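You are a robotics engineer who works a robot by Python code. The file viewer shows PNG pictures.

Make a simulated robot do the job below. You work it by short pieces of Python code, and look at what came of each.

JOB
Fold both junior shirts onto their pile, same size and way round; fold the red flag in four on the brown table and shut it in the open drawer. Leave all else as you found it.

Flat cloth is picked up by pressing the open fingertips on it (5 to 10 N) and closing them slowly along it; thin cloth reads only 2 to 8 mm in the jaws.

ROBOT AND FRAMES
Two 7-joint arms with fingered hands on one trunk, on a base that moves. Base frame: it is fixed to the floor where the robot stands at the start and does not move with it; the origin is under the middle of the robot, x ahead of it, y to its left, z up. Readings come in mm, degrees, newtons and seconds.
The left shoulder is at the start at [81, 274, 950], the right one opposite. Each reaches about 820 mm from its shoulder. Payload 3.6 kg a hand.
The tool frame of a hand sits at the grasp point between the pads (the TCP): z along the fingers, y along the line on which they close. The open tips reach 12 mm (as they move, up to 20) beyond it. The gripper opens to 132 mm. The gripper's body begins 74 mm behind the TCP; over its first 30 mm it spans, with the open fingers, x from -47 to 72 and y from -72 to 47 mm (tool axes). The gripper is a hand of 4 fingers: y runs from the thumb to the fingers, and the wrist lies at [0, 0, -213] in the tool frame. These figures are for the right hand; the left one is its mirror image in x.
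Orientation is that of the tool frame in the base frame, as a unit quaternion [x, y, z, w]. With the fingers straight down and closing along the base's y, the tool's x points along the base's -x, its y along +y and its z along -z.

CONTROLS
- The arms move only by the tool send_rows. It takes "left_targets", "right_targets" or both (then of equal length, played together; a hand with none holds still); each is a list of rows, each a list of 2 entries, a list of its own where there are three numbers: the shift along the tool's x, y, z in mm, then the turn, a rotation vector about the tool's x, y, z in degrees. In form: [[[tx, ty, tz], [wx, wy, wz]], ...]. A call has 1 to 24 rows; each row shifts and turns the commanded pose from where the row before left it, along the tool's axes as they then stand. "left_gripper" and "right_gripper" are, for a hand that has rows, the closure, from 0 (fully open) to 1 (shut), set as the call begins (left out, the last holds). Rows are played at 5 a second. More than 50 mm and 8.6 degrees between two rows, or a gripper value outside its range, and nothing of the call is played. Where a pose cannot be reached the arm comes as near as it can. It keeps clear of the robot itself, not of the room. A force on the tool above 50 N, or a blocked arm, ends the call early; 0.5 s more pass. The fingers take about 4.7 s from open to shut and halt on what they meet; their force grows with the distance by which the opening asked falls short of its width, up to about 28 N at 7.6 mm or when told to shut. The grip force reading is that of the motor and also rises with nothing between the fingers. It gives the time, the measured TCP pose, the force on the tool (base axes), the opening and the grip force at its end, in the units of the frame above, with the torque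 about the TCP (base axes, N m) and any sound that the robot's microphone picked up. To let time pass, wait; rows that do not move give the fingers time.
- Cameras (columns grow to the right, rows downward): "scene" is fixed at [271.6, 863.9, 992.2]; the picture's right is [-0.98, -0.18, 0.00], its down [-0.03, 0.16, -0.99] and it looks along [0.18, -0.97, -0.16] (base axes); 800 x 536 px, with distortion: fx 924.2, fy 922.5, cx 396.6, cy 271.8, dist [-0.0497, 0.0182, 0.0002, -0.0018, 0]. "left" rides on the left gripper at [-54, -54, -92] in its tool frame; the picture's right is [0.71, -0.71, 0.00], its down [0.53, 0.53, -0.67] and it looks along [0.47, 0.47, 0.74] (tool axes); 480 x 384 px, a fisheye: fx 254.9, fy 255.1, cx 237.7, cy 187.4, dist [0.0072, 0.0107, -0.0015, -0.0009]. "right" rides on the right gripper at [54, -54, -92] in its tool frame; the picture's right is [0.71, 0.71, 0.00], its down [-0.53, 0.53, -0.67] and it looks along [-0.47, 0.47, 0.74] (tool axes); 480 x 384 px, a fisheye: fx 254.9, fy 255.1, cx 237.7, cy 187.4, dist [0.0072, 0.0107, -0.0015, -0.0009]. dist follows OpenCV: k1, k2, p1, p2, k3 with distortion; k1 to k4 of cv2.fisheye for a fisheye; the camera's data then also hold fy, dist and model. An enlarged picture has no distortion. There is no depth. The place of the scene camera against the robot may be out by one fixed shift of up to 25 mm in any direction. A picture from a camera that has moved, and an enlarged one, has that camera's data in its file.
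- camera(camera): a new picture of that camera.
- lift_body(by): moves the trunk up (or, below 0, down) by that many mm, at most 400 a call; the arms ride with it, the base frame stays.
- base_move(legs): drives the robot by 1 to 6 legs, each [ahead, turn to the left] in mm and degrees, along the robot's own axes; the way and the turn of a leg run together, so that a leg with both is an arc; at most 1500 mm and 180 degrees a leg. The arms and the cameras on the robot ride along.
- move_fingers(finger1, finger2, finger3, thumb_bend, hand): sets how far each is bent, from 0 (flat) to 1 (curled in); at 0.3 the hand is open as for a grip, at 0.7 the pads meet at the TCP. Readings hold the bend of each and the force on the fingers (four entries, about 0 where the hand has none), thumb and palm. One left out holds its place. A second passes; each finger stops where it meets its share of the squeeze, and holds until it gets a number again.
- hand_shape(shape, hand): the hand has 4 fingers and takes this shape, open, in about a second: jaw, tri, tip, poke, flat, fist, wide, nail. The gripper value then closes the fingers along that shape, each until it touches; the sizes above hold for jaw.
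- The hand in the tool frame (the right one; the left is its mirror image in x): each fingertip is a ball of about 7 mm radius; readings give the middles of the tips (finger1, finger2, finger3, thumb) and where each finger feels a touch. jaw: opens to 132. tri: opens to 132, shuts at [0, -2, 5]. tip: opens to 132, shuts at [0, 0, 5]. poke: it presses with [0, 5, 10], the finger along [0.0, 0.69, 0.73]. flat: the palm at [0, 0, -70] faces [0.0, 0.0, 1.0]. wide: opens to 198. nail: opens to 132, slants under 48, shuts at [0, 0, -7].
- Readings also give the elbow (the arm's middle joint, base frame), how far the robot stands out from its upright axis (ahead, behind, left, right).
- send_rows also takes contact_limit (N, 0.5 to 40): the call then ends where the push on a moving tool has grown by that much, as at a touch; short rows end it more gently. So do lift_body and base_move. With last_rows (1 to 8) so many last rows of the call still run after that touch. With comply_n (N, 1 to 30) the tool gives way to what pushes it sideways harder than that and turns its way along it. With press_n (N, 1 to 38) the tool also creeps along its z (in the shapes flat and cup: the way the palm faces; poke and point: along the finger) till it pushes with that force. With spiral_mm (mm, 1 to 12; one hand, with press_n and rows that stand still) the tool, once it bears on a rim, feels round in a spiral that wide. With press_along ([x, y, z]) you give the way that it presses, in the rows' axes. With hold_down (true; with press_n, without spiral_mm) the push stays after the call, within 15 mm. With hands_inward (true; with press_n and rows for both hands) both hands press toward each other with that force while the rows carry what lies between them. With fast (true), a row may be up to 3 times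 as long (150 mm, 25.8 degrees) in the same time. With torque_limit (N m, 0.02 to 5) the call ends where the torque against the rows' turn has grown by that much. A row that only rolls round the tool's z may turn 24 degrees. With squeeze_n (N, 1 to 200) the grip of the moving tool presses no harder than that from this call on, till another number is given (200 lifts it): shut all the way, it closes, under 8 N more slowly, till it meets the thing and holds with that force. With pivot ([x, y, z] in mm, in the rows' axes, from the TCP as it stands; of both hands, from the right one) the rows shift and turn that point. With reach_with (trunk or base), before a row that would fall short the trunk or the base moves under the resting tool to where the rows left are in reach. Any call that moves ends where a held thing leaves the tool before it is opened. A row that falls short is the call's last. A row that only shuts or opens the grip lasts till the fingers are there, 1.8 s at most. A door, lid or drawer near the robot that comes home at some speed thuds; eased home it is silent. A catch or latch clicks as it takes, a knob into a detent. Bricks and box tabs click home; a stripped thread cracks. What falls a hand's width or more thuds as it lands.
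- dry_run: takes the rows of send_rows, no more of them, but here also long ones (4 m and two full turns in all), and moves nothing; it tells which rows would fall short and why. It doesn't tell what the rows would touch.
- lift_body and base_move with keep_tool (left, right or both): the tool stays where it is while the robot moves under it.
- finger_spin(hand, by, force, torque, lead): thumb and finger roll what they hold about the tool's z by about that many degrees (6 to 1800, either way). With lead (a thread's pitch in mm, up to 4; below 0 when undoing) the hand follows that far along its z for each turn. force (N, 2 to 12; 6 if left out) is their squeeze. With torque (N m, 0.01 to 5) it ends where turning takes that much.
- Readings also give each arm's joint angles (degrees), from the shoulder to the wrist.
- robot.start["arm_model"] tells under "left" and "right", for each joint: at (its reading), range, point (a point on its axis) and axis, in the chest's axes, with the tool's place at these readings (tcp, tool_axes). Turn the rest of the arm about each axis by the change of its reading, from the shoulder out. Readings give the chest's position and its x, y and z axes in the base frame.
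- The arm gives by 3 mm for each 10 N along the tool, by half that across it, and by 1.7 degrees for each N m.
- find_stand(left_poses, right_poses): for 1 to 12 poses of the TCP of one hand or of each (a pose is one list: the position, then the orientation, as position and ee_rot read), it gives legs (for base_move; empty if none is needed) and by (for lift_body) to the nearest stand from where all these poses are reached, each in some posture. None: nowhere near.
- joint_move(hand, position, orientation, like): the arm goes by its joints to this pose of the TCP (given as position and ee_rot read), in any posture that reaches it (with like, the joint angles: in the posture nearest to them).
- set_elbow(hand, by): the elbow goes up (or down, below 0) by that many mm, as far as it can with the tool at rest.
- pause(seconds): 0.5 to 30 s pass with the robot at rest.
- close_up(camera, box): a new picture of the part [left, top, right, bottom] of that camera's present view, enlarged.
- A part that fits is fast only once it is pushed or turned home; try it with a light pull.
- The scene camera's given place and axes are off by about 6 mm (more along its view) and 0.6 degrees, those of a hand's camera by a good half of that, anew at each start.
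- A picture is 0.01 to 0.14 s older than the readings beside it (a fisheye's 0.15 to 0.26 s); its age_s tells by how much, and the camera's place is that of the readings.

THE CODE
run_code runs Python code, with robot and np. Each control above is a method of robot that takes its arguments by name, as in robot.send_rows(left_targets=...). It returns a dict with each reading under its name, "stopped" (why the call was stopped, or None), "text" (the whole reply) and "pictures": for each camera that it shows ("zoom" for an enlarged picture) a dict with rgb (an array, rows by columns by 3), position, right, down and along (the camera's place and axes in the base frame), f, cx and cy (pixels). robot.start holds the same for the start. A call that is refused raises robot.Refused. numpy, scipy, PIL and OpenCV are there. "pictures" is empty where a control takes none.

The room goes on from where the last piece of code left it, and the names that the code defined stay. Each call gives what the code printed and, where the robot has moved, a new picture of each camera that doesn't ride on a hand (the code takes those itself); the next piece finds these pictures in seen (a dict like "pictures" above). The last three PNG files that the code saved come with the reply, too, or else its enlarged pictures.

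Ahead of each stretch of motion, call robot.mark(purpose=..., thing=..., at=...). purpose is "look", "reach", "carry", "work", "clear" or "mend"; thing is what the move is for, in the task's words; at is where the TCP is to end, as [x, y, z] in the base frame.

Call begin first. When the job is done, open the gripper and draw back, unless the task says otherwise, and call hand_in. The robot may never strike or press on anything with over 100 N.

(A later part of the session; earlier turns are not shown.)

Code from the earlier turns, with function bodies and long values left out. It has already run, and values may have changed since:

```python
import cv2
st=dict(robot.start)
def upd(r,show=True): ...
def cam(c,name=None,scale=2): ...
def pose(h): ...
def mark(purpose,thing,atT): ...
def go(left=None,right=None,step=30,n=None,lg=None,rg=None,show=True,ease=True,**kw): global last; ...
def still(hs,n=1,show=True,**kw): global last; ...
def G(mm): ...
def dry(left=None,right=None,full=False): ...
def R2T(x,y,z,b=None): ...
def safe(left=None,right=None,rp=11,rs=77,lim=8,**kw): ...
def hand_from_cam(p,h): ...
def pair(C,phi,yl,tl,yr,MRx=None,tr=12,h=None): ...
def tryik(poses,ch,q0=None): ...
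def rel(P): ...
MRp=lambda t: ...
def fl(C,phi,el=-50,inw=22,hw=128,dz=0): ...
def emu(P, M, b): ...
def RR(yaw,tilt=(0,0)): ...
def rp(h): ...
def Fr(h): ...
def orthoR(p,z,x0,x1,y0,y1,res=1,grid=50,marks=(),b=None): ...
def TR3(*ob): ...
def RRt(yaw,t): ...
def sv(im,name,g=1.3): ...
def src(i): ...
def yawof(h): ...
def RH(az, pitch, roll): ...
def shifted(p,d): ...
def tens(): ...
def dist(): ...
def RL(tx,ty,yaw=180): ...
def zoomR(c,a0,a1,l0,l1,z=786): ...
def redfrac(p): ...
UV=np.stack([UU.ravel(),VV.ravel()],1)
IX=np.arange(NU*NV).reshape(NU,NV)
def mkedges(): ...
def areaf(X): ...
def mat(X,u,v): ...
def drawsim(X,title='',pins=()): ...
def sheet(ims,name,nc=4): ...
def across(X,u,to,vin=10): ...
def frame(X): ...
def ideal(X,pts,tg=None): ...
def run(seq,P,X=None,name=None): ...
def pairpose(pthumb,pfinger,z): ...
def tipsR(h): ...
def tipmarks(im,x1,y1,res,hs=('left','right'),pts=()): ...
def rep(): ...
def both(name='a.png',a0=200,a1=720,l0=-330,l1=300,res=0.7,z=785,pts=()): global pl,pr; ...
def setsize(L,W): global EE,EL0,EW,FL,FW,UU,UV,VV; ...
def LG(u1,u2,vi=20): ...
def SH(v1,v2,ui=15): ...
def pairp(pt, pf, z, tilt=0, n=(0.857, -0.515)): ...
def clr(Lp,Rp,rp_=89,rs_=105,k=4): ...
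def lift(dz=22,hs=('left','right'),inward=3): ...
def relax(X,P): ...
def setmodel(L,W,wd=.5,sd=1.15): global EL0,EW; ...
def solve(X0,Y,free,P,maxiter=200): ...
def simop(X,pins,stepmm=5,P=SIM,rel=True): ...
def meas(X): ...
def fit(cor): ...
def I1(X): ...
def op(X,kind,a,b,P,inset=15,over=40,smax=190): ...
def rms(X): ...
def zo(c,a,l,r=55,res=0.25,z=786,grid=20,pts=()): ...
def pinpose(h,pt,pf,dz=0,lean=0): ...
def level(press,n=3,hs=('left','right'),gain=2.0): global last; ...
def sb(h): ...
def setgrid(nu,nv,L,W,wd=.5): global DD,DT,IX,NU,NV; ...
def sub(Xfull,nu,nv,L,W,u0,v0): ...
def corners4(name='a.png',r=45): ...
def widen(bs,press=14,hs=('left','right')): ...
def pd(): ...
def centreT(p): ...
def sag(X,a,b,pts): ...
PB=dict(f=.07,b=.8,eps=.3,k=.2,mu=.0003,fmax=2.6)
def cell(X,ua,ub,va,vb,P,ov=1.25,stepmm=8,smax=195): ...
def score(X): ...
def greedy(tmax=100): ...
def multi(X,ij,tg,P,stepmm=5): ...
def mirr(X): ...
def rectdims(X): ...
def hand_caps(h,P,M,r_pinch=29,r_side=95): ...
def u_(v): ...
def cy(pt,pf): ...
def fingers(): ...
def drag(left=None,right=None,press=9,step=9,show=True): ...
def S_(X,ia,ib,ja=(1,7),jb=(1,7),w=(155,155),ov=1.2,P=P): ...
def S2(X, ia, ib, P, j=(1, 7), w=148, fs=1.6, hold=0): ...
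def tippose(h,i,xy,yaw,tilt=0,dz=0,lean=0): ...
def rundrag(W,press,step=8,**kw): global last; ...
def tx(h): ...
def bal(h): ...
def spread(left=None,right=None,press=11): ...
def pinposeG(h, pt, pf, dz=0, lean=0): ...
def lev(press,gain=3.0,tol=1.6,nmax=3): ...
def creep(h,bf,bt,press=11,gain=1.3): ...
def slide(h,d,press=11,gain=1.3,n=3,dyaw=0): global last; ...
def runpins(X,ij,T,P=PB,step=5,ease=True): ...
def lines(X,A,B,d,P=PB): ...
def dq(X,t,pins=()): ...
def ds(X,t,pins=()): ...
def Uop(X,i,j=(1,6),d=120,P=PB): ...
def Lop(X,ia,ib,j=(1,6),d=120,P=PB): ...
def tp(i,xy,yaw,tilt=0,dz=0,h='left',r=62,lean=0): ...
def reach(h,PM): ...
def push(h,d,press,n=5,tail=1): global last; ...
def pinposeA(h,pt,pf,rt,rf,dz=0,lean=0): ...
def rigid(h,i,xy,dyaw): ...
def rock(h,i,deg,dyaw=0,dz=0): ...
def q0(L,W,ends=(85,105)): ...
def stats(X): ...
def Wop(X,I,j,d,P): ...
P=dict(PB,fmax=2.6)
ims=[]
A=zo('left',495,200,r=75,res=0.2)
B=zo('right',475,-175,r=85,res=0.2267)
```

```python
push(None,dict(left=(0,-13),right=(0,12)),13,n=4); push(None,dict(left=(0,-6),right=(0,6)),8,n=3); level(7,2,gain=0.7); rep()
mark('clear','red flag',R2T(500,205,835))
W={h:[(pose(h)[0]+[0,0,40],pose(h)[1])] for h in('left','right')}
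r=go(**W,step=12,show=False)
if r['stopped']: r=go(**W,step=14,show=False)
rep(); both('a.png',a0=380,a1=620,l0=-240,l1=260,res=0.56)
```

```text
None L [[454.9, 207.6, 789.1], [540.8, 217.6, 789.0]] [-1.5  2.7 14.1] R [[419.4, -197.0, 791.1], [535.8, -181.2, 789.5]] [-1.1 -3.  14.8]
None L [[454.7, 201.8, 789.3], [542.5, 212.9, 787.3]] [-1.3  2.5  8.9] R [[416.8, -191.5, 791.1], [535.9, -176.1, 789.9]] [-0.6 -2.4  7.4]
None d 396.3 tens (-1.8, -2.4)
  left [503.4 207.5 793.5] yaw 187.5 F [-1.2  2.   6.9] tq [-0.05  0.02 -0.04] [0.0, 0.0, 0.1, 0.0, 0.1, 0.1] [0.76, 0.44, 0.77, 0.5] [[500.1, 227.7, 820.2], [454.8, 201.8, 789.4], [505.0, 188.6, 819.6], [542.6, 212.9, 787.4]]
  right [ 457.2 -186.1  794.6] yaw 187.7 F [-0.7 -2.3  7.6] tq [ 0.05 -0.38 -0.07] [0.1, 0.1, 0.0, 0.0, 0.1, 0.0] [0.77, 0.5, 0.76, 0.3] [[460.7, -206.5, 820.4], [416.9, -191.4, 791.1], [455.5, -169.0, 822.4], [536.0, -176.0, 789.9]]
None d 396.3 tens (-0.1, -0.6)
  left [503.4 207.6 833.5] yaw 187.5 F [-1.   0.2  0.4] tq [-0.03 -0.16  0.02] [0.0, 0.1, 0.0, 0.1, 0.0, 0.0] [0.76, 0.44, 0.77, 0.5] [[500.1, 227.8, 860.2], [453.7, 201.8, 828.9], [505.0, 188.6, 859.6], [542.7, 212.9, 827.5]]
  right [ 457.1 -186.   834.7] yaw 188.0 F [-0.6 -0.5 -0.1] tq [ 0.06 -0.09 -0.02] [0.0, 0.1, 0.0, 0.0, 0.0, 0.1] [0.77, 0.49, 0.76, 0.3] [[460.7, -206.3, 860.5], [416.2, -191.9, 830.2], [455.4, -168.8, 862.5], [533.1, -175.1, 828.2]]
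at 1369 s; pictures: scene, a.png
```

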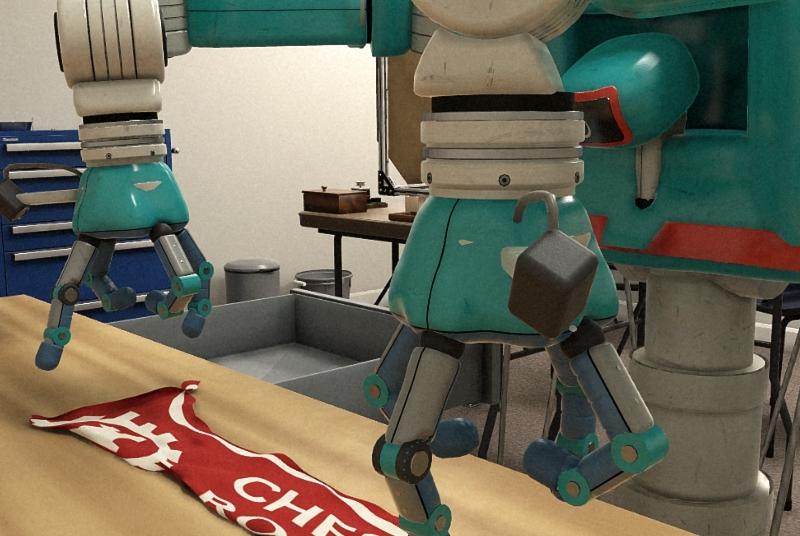

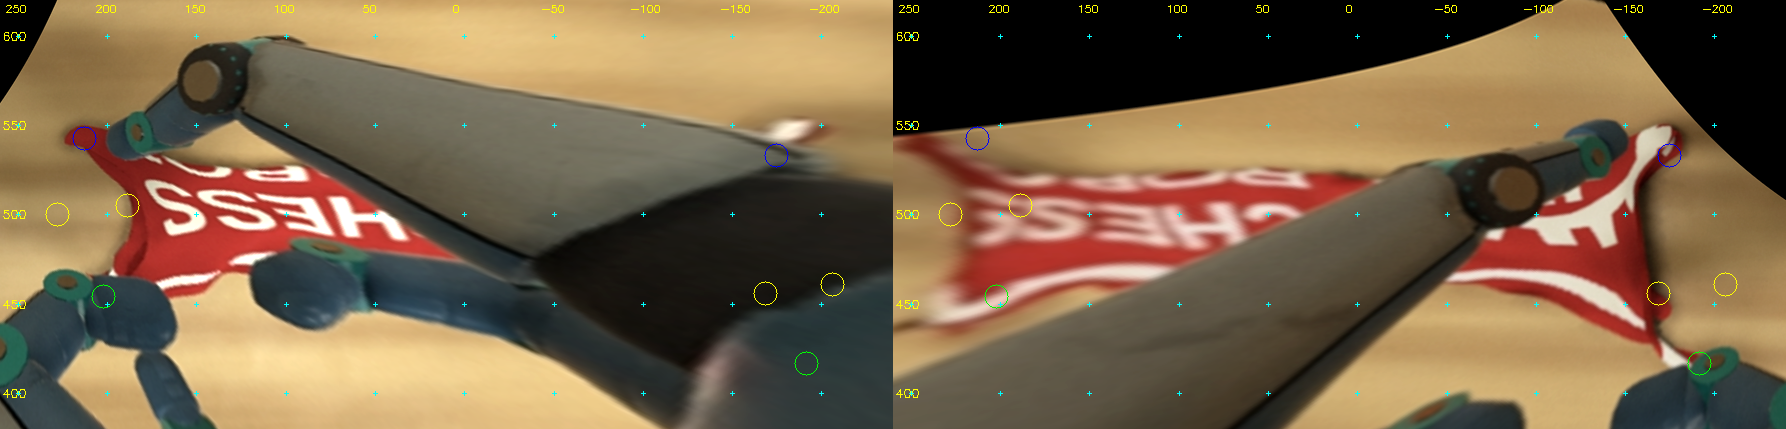

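```python
mark('reach','red flag',R2T(492,14,795))
upd(robot.hand_shape(shape='tip',hand='right'),False); print(st['right_fingertips'])
L1=(R2T(470,270,930),RR(200)); R1=(R2T(492,10,865),RR(265))
r=safe(left=[L1],right=[(R2T(472,-110,870),RR(222)),R1],rp=dict(left=50,right=40),rs=dict(left=-1,right=96),rg=G(52))
both('a.png',a0=360,a1=620,l0=-240,l1=260,res=0.56)
```

```text
[[89.4, -0.1, -5.7], [0.7, 72.0, 4.4], [-90.6, -0.6, -5.1], [0.0, -73.1, 5.2]]
n 13 hands (129.5, 'sideA', 'cam', 12) arms (165.6, 'palm', 'fore', 12) ik err 0.0 q end {'left': [81, 65, -67, 103, -85, 92, 75], 'right': [93, 18, -79, 70, -88, 84, -15]}
[11 rows] every row is in reach
t=1373.0 stop=None baseT=[-353.2  697.6   -0.8] chestz=1090.8
 left: T=[120.7 961.1 930.1] z_ax=[-0.  0. -1.] y_ax=[-0.94 -0.33  0.  ] F=[-1.2  0.4  0.3] open=39.7 ff=0.1 q=[81, 65, -66, 103, -85, 92, 75]
 right: T=[139.6 700.6 865.5] z_ax=[ 0.  0. -1.] y_ax=[-0.11 -0.99 -0.  ] F=[-0.8 -0.5  0.1] open=51.0 ff=0.1 q=[93, 18, -78, 70, -88, 85, -15]
  >> stops so far: 2, the hardest at 73 N
at 1373 s; pictures: scene, a.png
```

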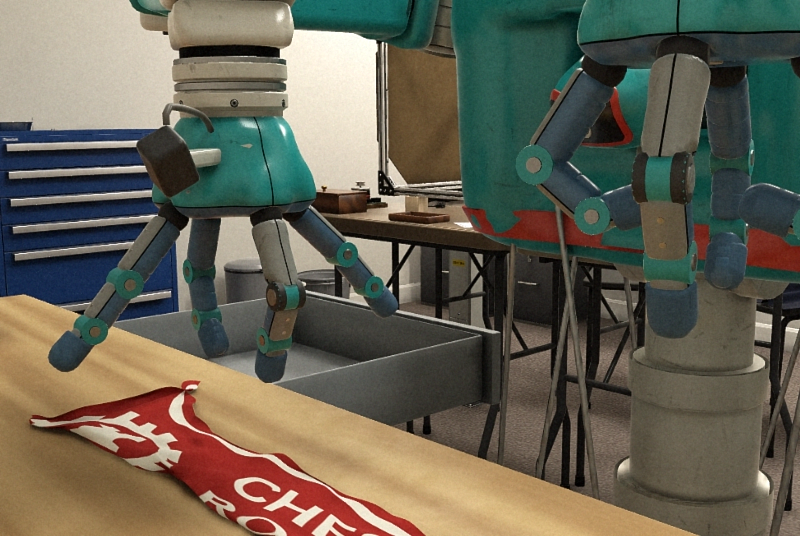

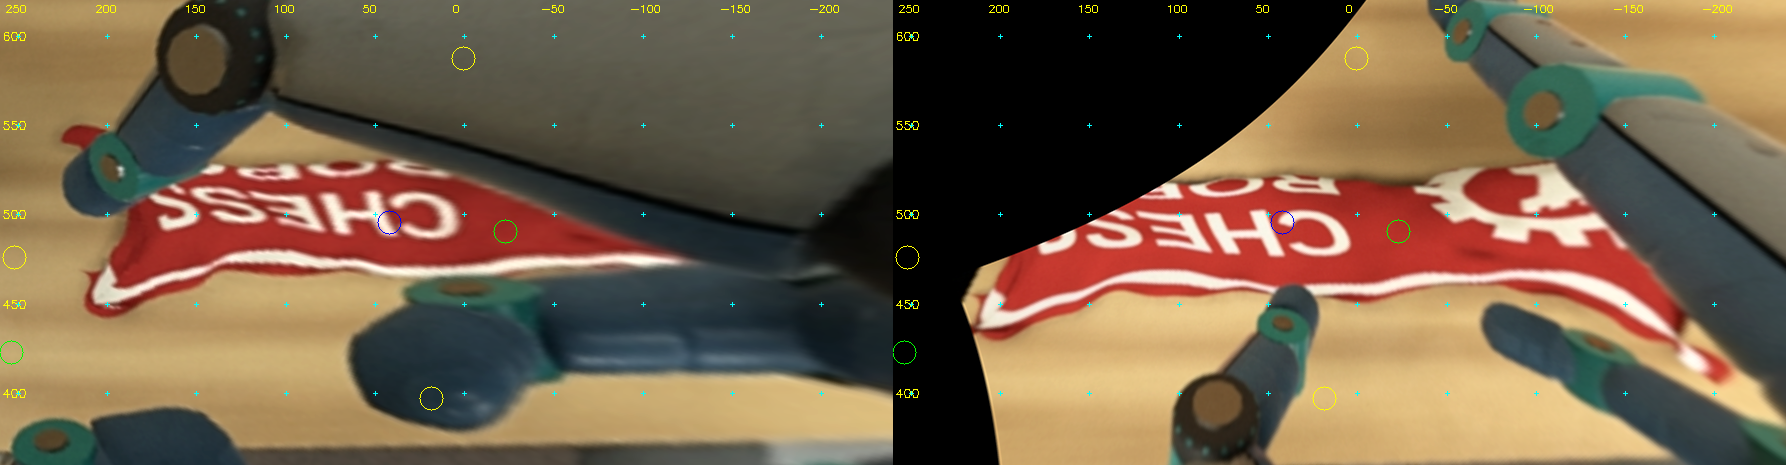

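```python
R1=(R2T(489,14,799),RR(265)); go(right=[R1],step=20,show=False)
mark('work','red flag',R2T(489,14,795))
still(['right'],4,show=False,press_n=7); level(8,3,hs=('right',),gain=1.2); print(sb('right'),st['right_finger forces'])
if abs(bal('right')['finger']-bal('right')['thumb'])>3: level(8,3,hs=('right',),gain=1.2); print(sb('right'))
still(['right'],9,show=True,press_n=8,right_gripper=1,squeeze_n=12)
z=robot.close_up(camera='scene',box=[20,336,420,536])['pictures']['zoom']; sv(z['rgb'],'c.png',1.3)
both('a.png',a0=360,a1=620,l0=-240,l1=260,res=0.56)
```

```text
right N9.6 f6.1 t3.5 gap 65 bend [0.06, 0.54, 0.06, 0.54] [0.0, 0.0, 0.1, 0.1, 0.1, 0.0]
t=1381.0 stop=None baseT=[-353.2  697.6   -0.8] chestz=1090.8
 left: T=[120.1 960.7 930.1] z_ax=[ 0.  0. -1.] y_ax=[-0.95 -0.33  0.  ] F=[-1.   0.3  0.5] open=39.7 ff=0.0 q=[81, 65, -66, 103, -85, 92, 75]
 right: T=[136.1 705.8 796.8] z_ax=[ 0.  0. -1.] y_ax=[-0.1 -1.  -0. ] F=[-1.2 -0.4  6.9] open=0.0 ff=11.9 q=[87, 14, -82, 66, -92, 79, -16]
  >> stops so far: 2, the hardest at 73 N
at 1382 s; pictures: scene, c.png, a.png
```

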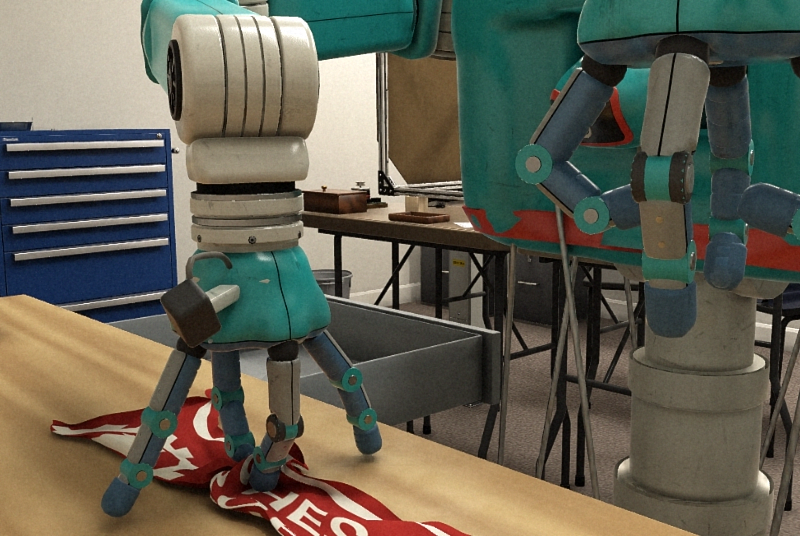

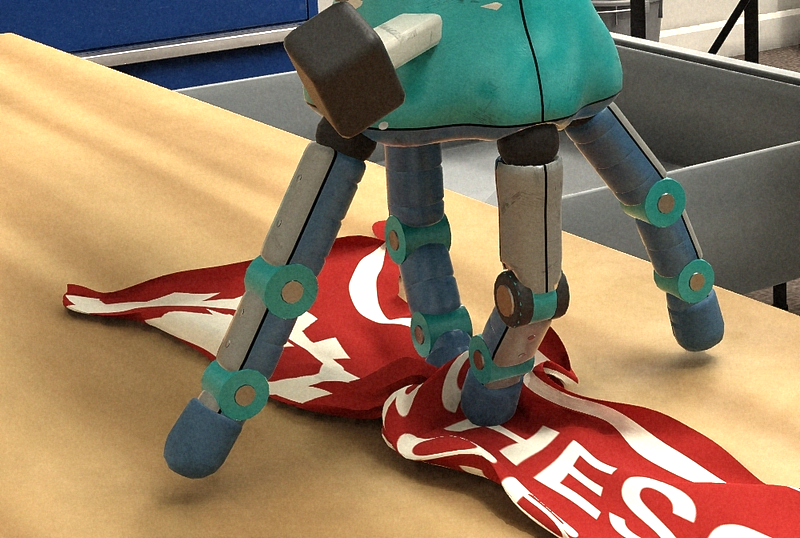

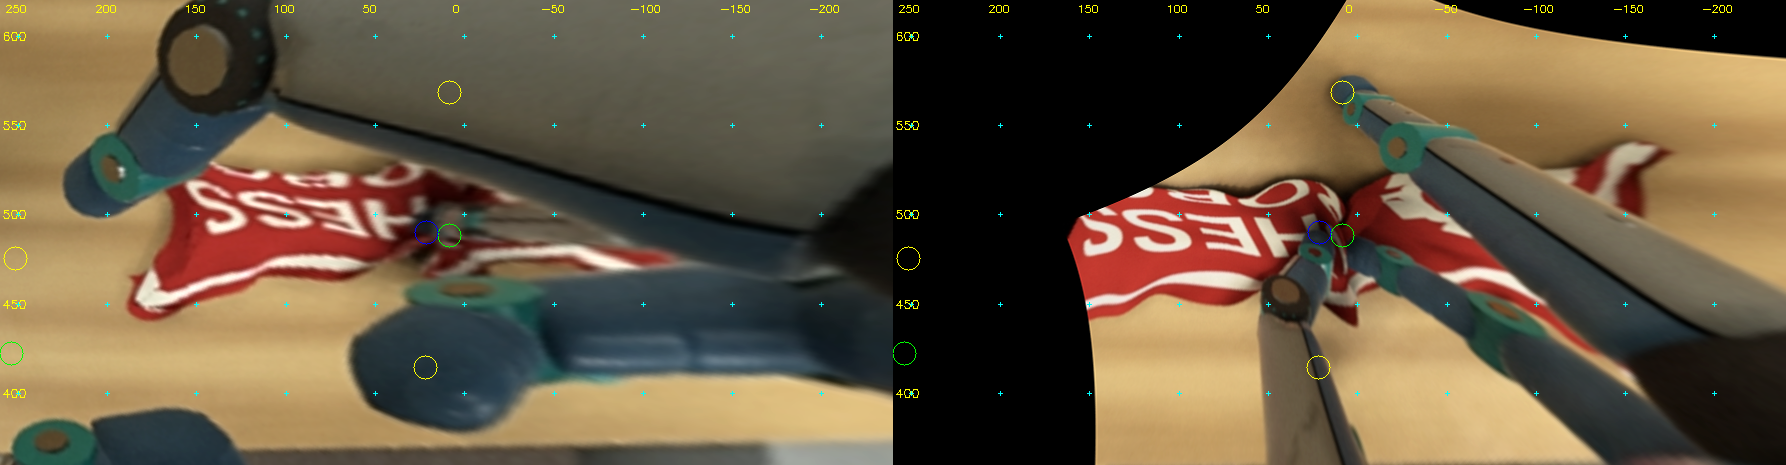

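```python
mark('carry','red flag',R2T(440,0,1005))
P,M=pose('right'); r=go(right=[(P+[0,0,42],M)],step=10)
z=robot.close_up(camera='scene',box=[20,300,420,536])['pictures']['zoom']; sv(z['rgb'],'c.png',1.3)
```

```text
t=1382.9 stop=None baseT=[-353.2  697.6   -0.8] chestz=1090.8
 left: T=[120.8 960.9 929.9] z_ax=[-0. -0. -1.] y_ax=[-0.95 -0.33  0.  ] F=[-0.9  0.3  0.5] open=39.7 ff=0.1 q=[81, 65, -66, 103, -85, 92, 75]
 right: T=[136.  704.9 835. ] z_ax=[-0.  0. -1.] y_ax=[-0.1 -1.  -0. ] F=[-1.  -0.2  0.3] open=0.0 ff=12.5 q=[90, 16, -80, 69, -90, 82, -15]
  >> stops so far: 2, the hardest at 73 N
at 1383 s; pictures: scene, c.png
```

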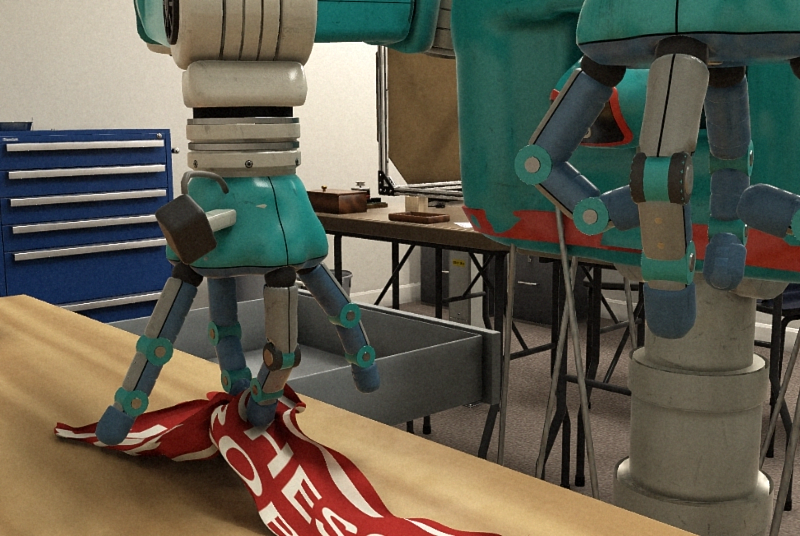

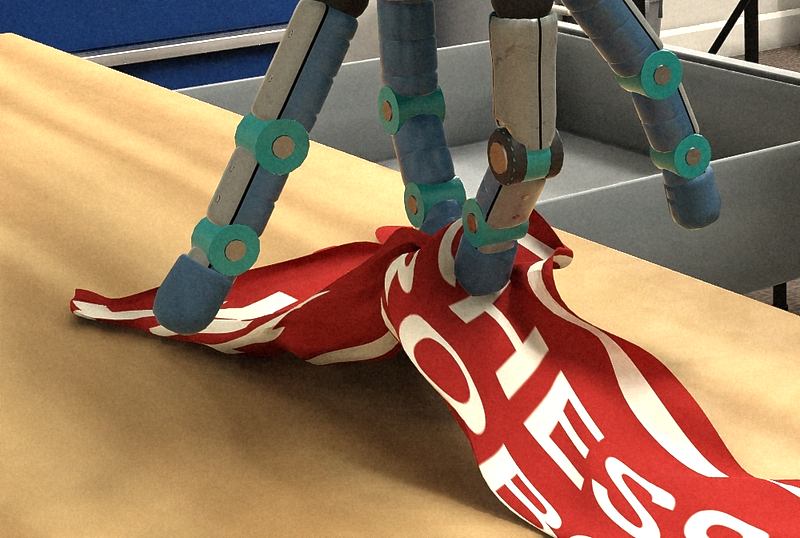

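```python
r=safe(right=[(R2T(480,10,1005),RR(265))],rp=dict(left=50,right=11),rs=dict(left=-1,right=80),step=18)
p=cam('left'); sv(cv2.resize(p['rgb'],None,fx=2,fy=2,interpolation=cv2.INTER_CUBIC),'a.png',1.2)
p=cam('right'); sv(cv2.resize(p['rgb'],None,fx=2,fy=2,interpolation=cv2.INTER_CUBIC),'b.png',1.2)
```

```text
n 6 hands (124.3, 'sideA', 'cam', 0) arms (150.0, 'fore', 'cam', 5) ik err 0.0 q end {'left': [81, 65, -66, 103, -85, 92, 75], 'right': [104, 22, -71, 70, -79, 96, -14]}
[4 rows] every row is in reach
t=1385.8 stop=None baseT=[-353.2  697.6   -0.8] chestz=1090.8
 left: T=[120.8 960.9 929.8] z_ax=[-0. -0. -1.] y_ax=[-0.95 -0.33  0.  ] F=[-1.1  0.4  0.5] open=39.7 ff=0.0 q=[81, 65, -66, 103, -85, 92, 75]
 right: T=[ 126.4  701.1 1004.6] z_ax=[-0. -0. -1.] y_ax=[-0.1 -1.   0. ] F=[-0.6 -0.5  0. ] open=0.0 ff=11.6 q=[105, 22, -71, 70, -79, 96, -14]
  >> stops so far: 2, the hardest at 73 N
at 1386 s; pictures: scene, a.png, b.png
```

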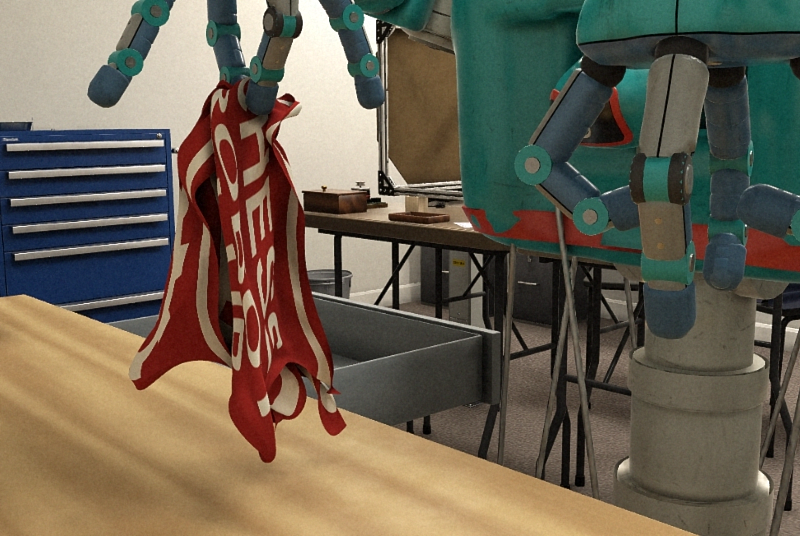

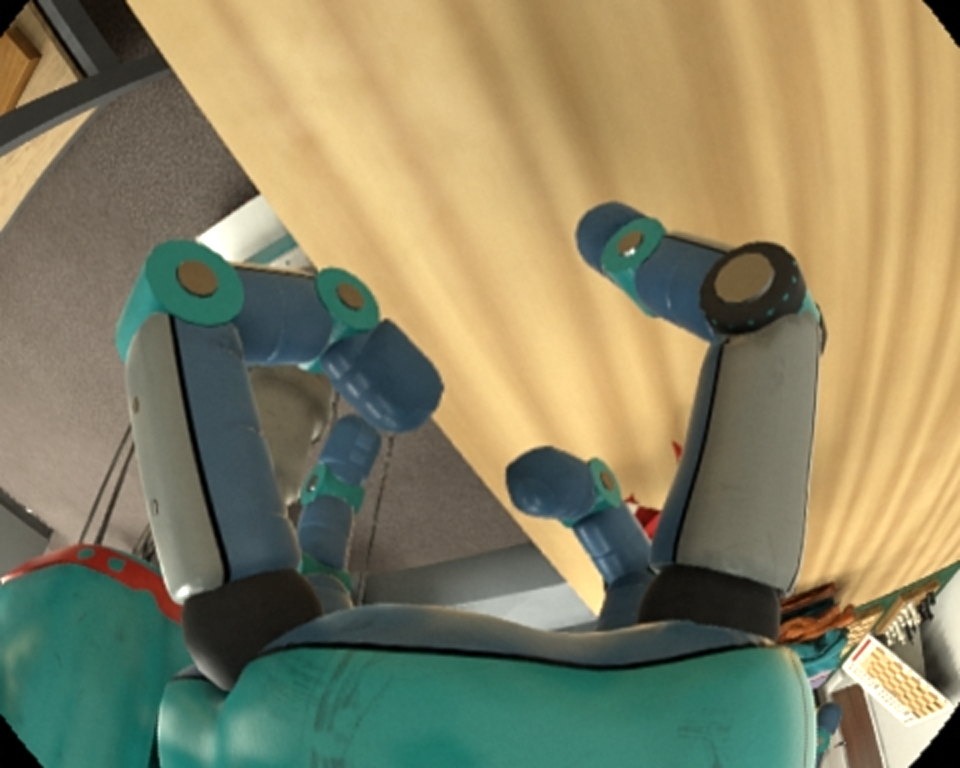

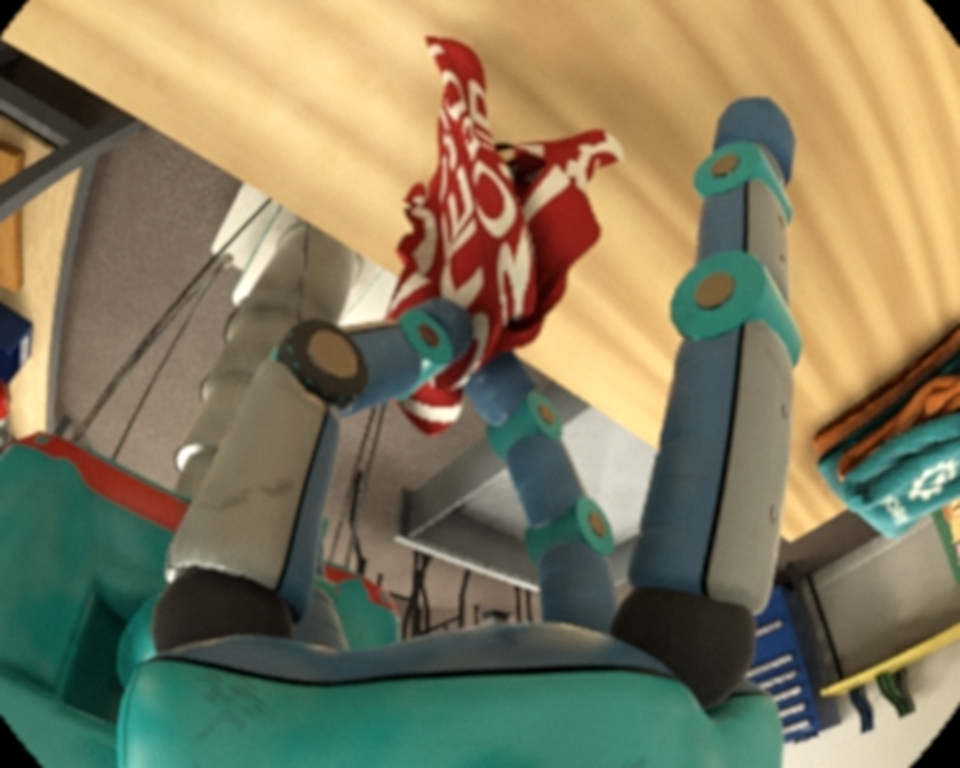

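```python
mark('work','red flag',R2T(578,-60,806))
W=[(R2T(400,-25,1012),RR(228)),(R2T(312,-55,1000),RR(190)),(R2T(298,-60,920),RR(180)),(R2T(305,-60,840),RR(180))]
r=safe(right=W,rp=dict(left=50,right=11),rs=dict(left=-1,right=80),step=20)
p=cam('right'); sv(cv2.resize(p['rgb'],None,fx=2,fy=2,interpolation=cv2.INTER_CUBIC),'b.png',1.2)
dry(right=[(R2T(345,-60,812),RR(180)),(R2T(400,-60,806),RR(180)),(R2T(585,-60,806),RR(180))])
```

```text
n 18 hands (154.6, 'sideA', 'thumb', 0) arms (156.1, 'fore', 'cam', 0) ik err 0.0 q end {'left': [81, 65, -66, 103, -85, 92, 75], 'right': [94, 34, -89, 123, -93, 74, 108]}
[16 rows] every row is in reach
t=1393.2 stop=None baseT=[-353.2  697.6   -0.8] chestz=1090.7
 left: T=[120.9 960.8 929.8] z_ax=[-0. -0. -1.] y_ax=[-0.95 -0.33  0.  ] F=[-0.8  0.4  0.6] open=39.7 ff=0.1 q=[81, 65, -66, 103, -85, 92, 75]
 right: T=[-48.7 633.5 839.6] z_ax=[ 0. -0. -1.] y_ax=[-1.    0.02 -0.  ] F=[-0.8 -0.5  0.1] open=0.0 ff=12.1 q=[94, 34, -89, 123, -94, 74, 108]
  >> stops so far: 2, the hardest at 73 N
[7 rows] every row is in reach
at 1394 s; pictures: scene, b.png
```

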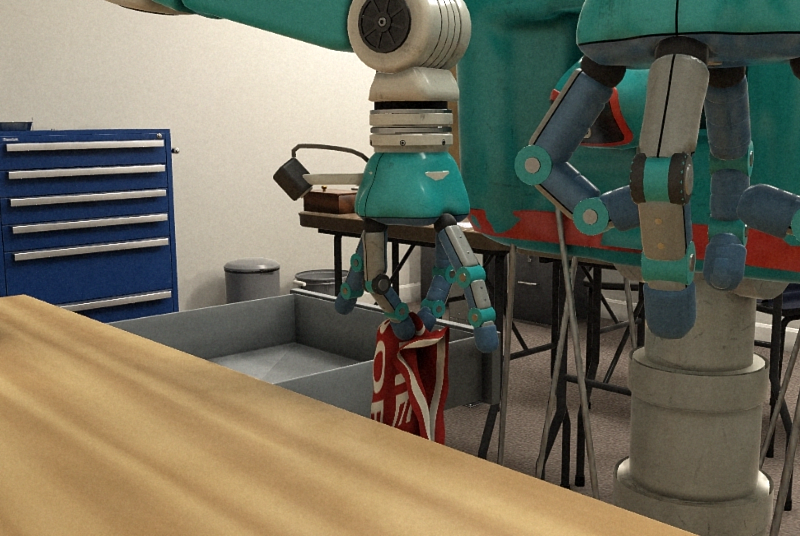

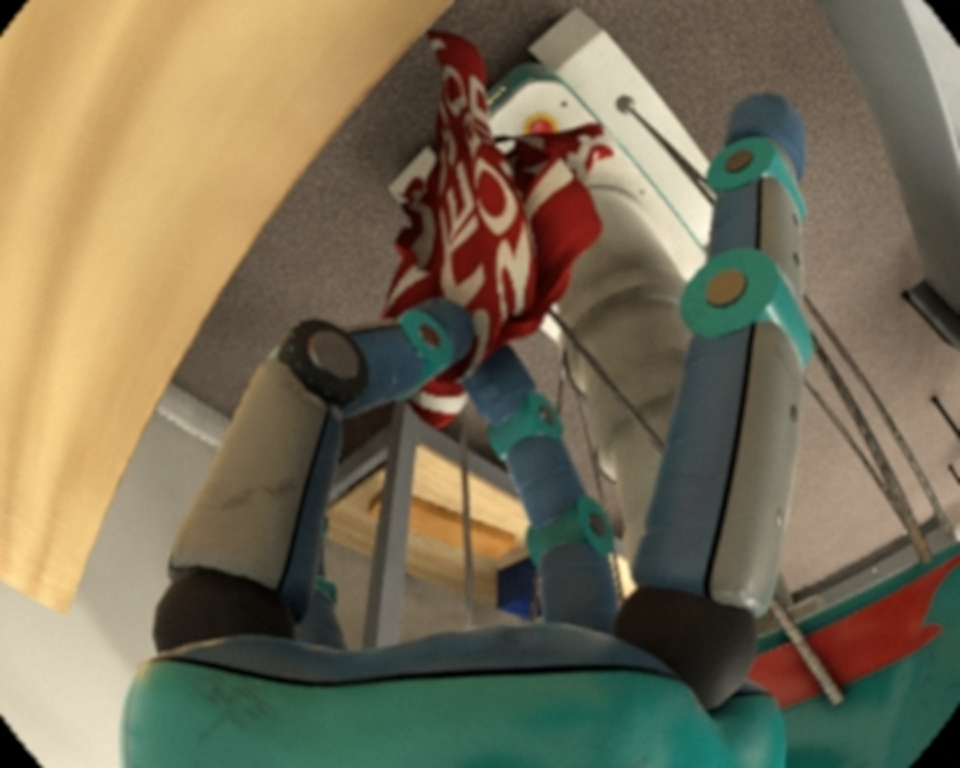

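```python
r=go(right=[(R2T(340,-60,815),RR(180)),(R2T(395,-60,808),RR(180)),(R2T(590,-60,807),RR(180))],step=14)
z=robot.close_up(camera='scene',box=[0,336,400,536])['pictures']['zoom']; sv(z['rgb'],'c.png',1.3)
both('a.png',a0=330,a1=650,l0=-220,l1=100,res=0.42)
```

```text
t=1398.3 stop=None baseT=[-353.2  697.6   -0.8] chestz=1090.7
 left: T=[120.9 961.  929.8] z_ax=[-0. -0. -1.] y_ax=[-0.95 -0.33  0.  ] F=[-0.8  0.4  0.5] open=39.7 ff=0.2 q=[81, 65, -66, 103, -85, 92, 75]
 right: T=[235.7 629.5 807.2] z_ax=[ 0.    0.01 -1.  ] y_ax=[-1.    0.02  0.  ] F=[-0.8 -0.2  0. ] open=0.0 ff=11.7 q=[89, 14, -86, 40, -83, 78, 43]
  >> stops so far: 2, the hardest at 73 N
at 1399 s; pictures: scene, c.png, a.png
```

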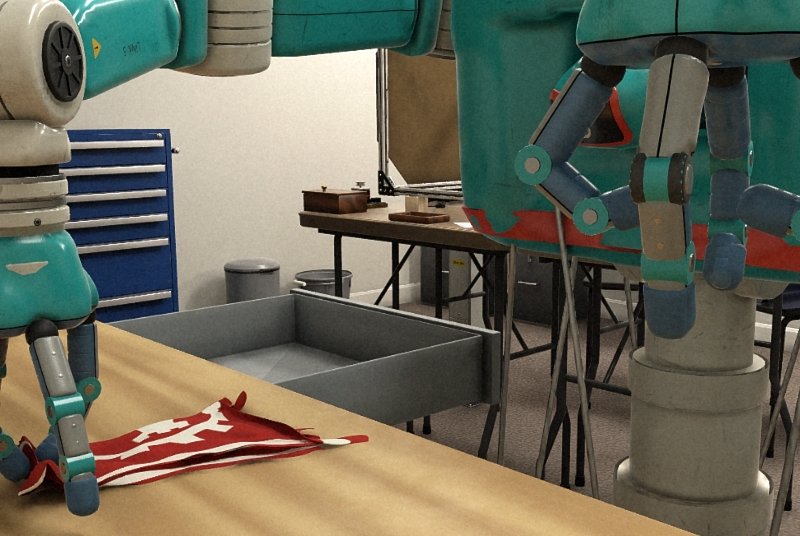

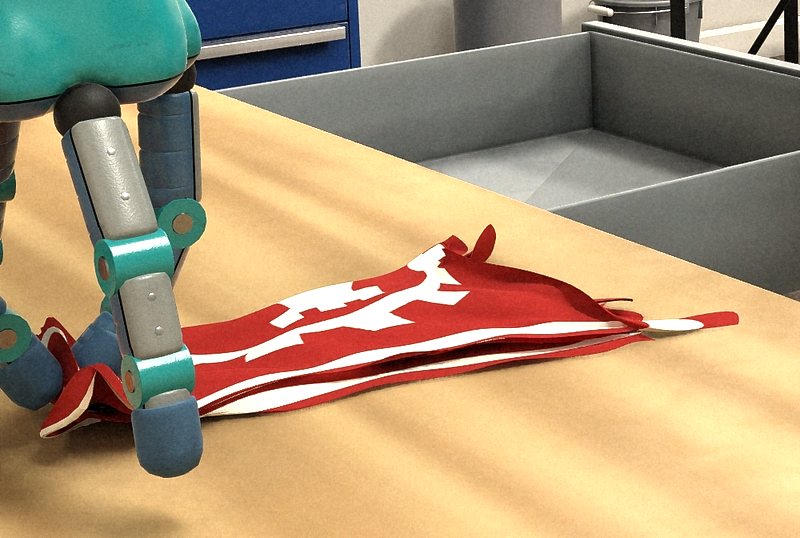

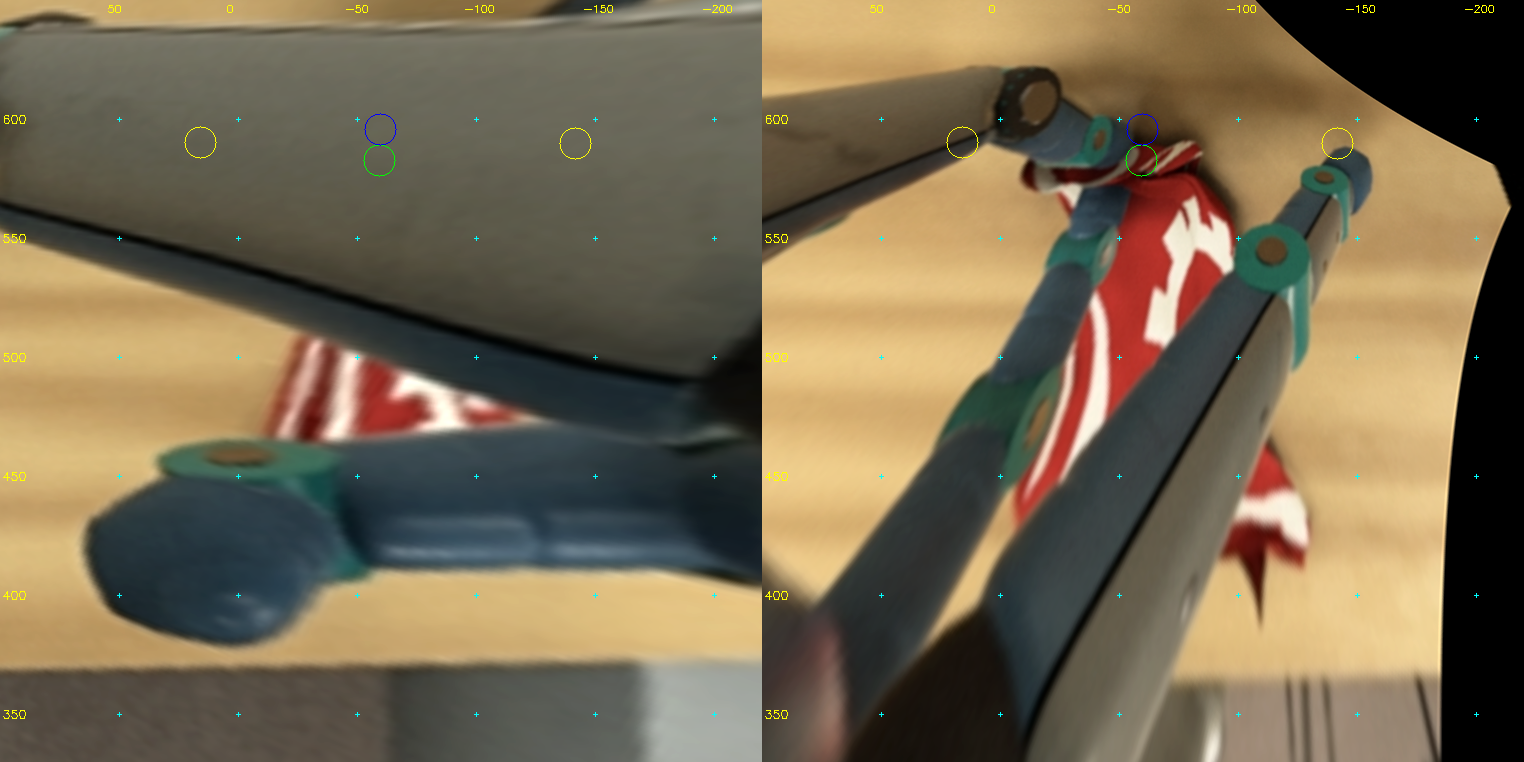

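```python
go(right=[(R2T(592,-60,801),RR(180))],step=6,show=False)
mark('clear','red flag',R2T(560,-110,890))
still(['right'],4,show=False,right_gripper=G(22),squeeze_n=200); print(st['right_opening'])
r=go(right=[(R2T(591,-60,840),RR(180)),(R2T(555,-125,900),RR(180))],step=16)
if r['stopped']: r=go(right=[(R2T(590,-62,845),RR(180)),(R2T(555,-125,900),RR(180))],step=16)
z=robot.close_up(camera='scene',box=[0,336,400,536])['pictures']['zoom']; sv(z['rgb'],'c.png',1.3)
both('a.png',a0=330,a1=650,l0=-220,l1=100,res=0.42)
```

```text
22.6
t=1404.9 stop=None baseT=[-353.2  697.6   -0.8] chestz=1090.7
 left: T=[120.7 960.7 929.9] z_ax=[-0. -0. -1.] y_ax=[-0.95 -0.33  0.  ] F=[-0.9  0.4  0.5] open=39.7 ff=0.1 q=[81, 65, -66, 103, -85, 92, 75]
 right: T=[200.2 564.3 900.1] z_ax=[ 0. -0. -1.] y_ax=[-1.    0.02 -0.  ] F=[-0.7 -0.3  0.2] open=22.6 ff=0.0 q=[95, 36, -83, 70, -81, 84, 53]
  >> stops so far: 2, the hardest at 73 N
at 1405 s; pictures: scene, c.png, a.png
```

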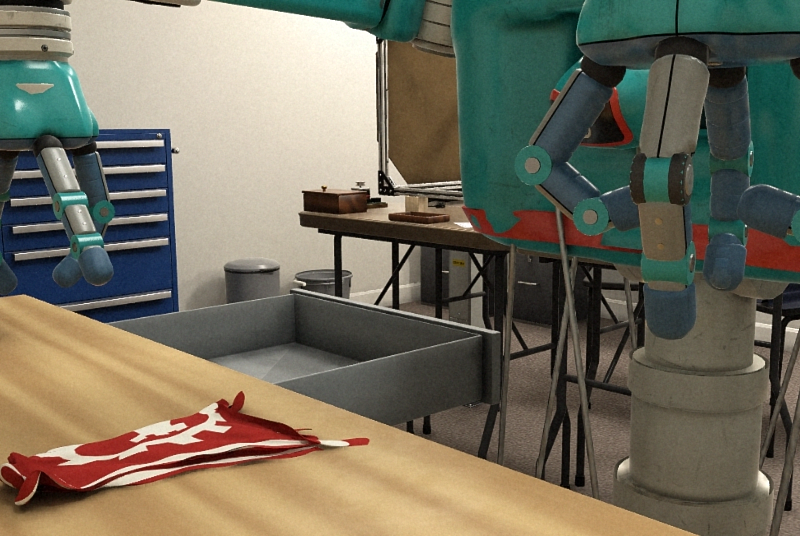

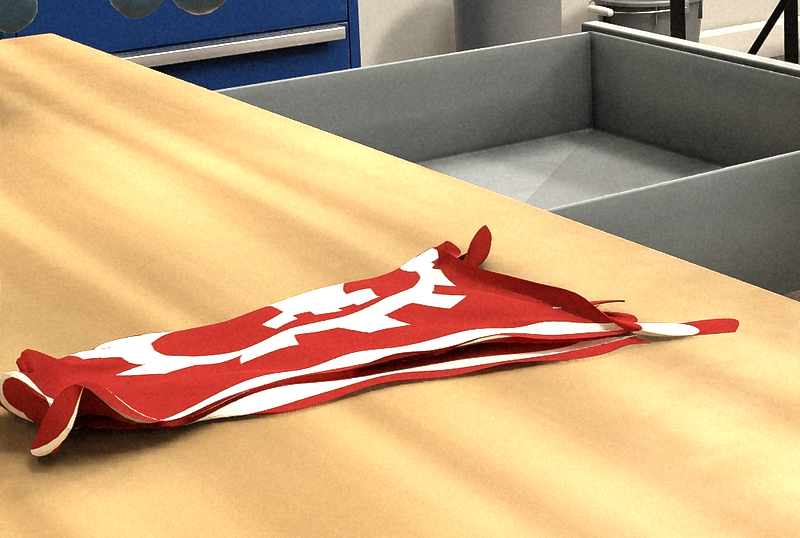

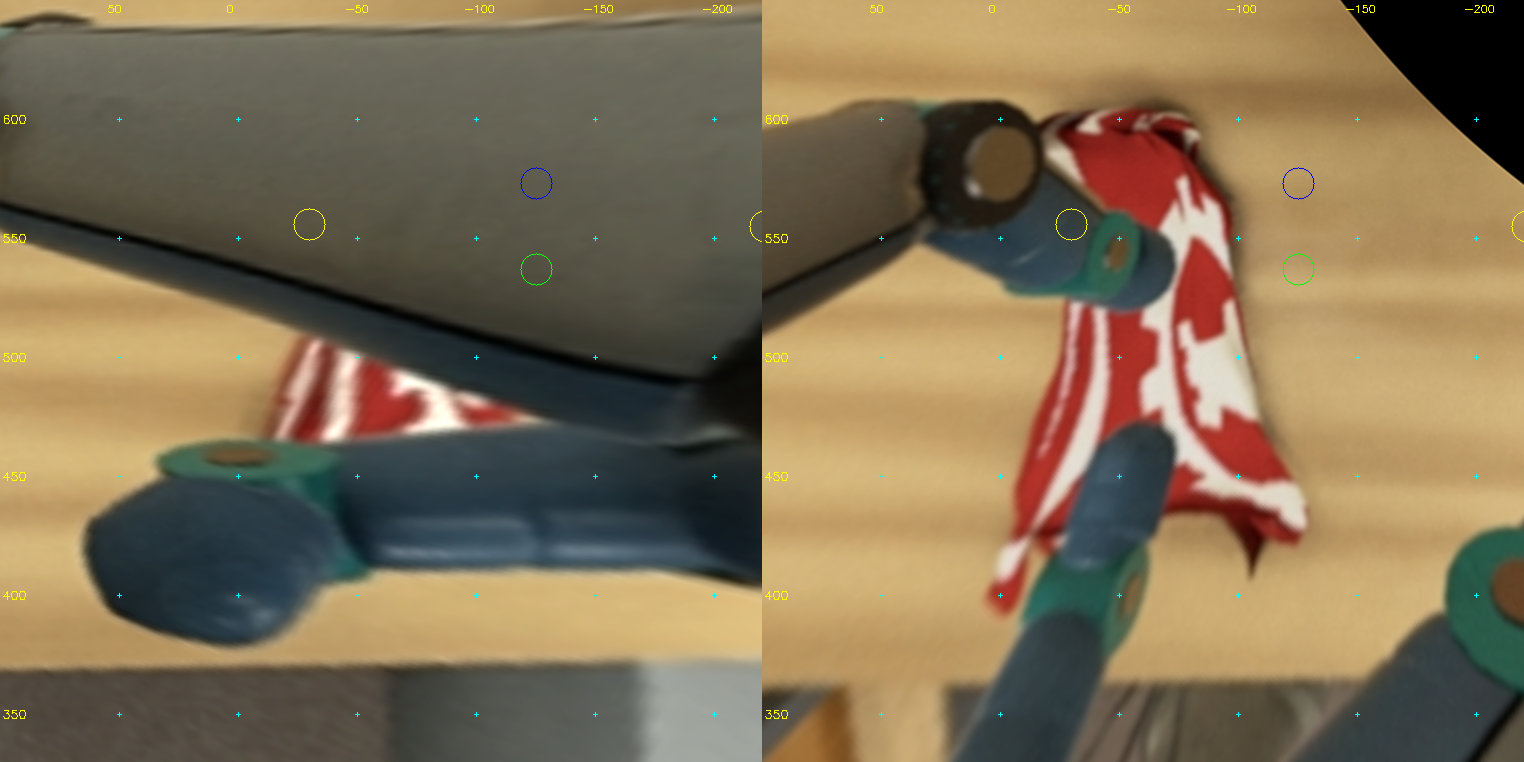

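```python
mark('reach','red flag',R2T(546,-120,830))
upd(robot.hand_shape(shape='poke',hand='right'),False); upd(robot.move_fingers(finger2=0.42,thumb_bend=0.365,hand='right'),False); upd(robot.move_fingers(thumb_bend=0.365,hand='left'),False)
print(st['left_fingertips'],st['right_fingertips'])
L1=tippose('left',3,(590,-22),135,tilt=-8,dz=42); R1=tippose('right',3,(590,-80),225,tilt=-8,dz=42)
r=safe(left=[(R2T(520,130,890),RR(165)),L1],right=[(R2T(550,-130,875),RR(203)),R1],**fingers())
A=zo('left',570,-50,r=70,res=0.19); B=zo('right',570,-50,r=70,res=0.19)
sv(np.hstack([A,B]),'a.png',1.3)
both('b.png',a0=350,a1=650,l0=-200,l1=100,res=0.42)
```

```text
[[-20.5, 0.6, -26.7], [-0.7, 50.1, 4.4], [19.0, 0.8, -26.1], [0.4, -63.3, 4.8]] [[18.5, -0.1, -27.5], [0.1, 49.5, 4.1], [-20.6, 0.1, -27.2], [-0.2, -62.8, 4.9]]
n 11 hands (14.5, 'wrist', 'wrist', 10) arms (15.3, 'wrist', 'fore', 10) ik err 0.0 q end {'left': [91, 7, -75, 38, -91, 93, 3], 'right': [91, 28, -85, 61, -82, 87, 6]}
[10 rows] every row is in reach
t=1412.0 stop=None baseT=[-353.2  697.6   -0.8] chestz=1090.7
 left: T=[193.6 712.7 843.9] z_ax=[-0.1   0.1  -0.99] y_ax=[-0.69  0.71  0.14] F=[-0.9  0.1  1. ] open=58.6 ff=0.0 q=[91, 8, -75, 39, -91, 93, 4]
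 right: T=[191.9 566.9 845.3] z_ax=[-0.09 -0.1  -0.99] y_ax=[-0.71 -0.69  0.14] F=[-0.9 -0.4  0.2] open=58.3 ff=0.1 q=[91, 28, -85, 62, -83, 87, 6]
  >> stops so far: 2, the hardest at 73 N
at 1412 s; pictures: scene, a.png, b.png
```

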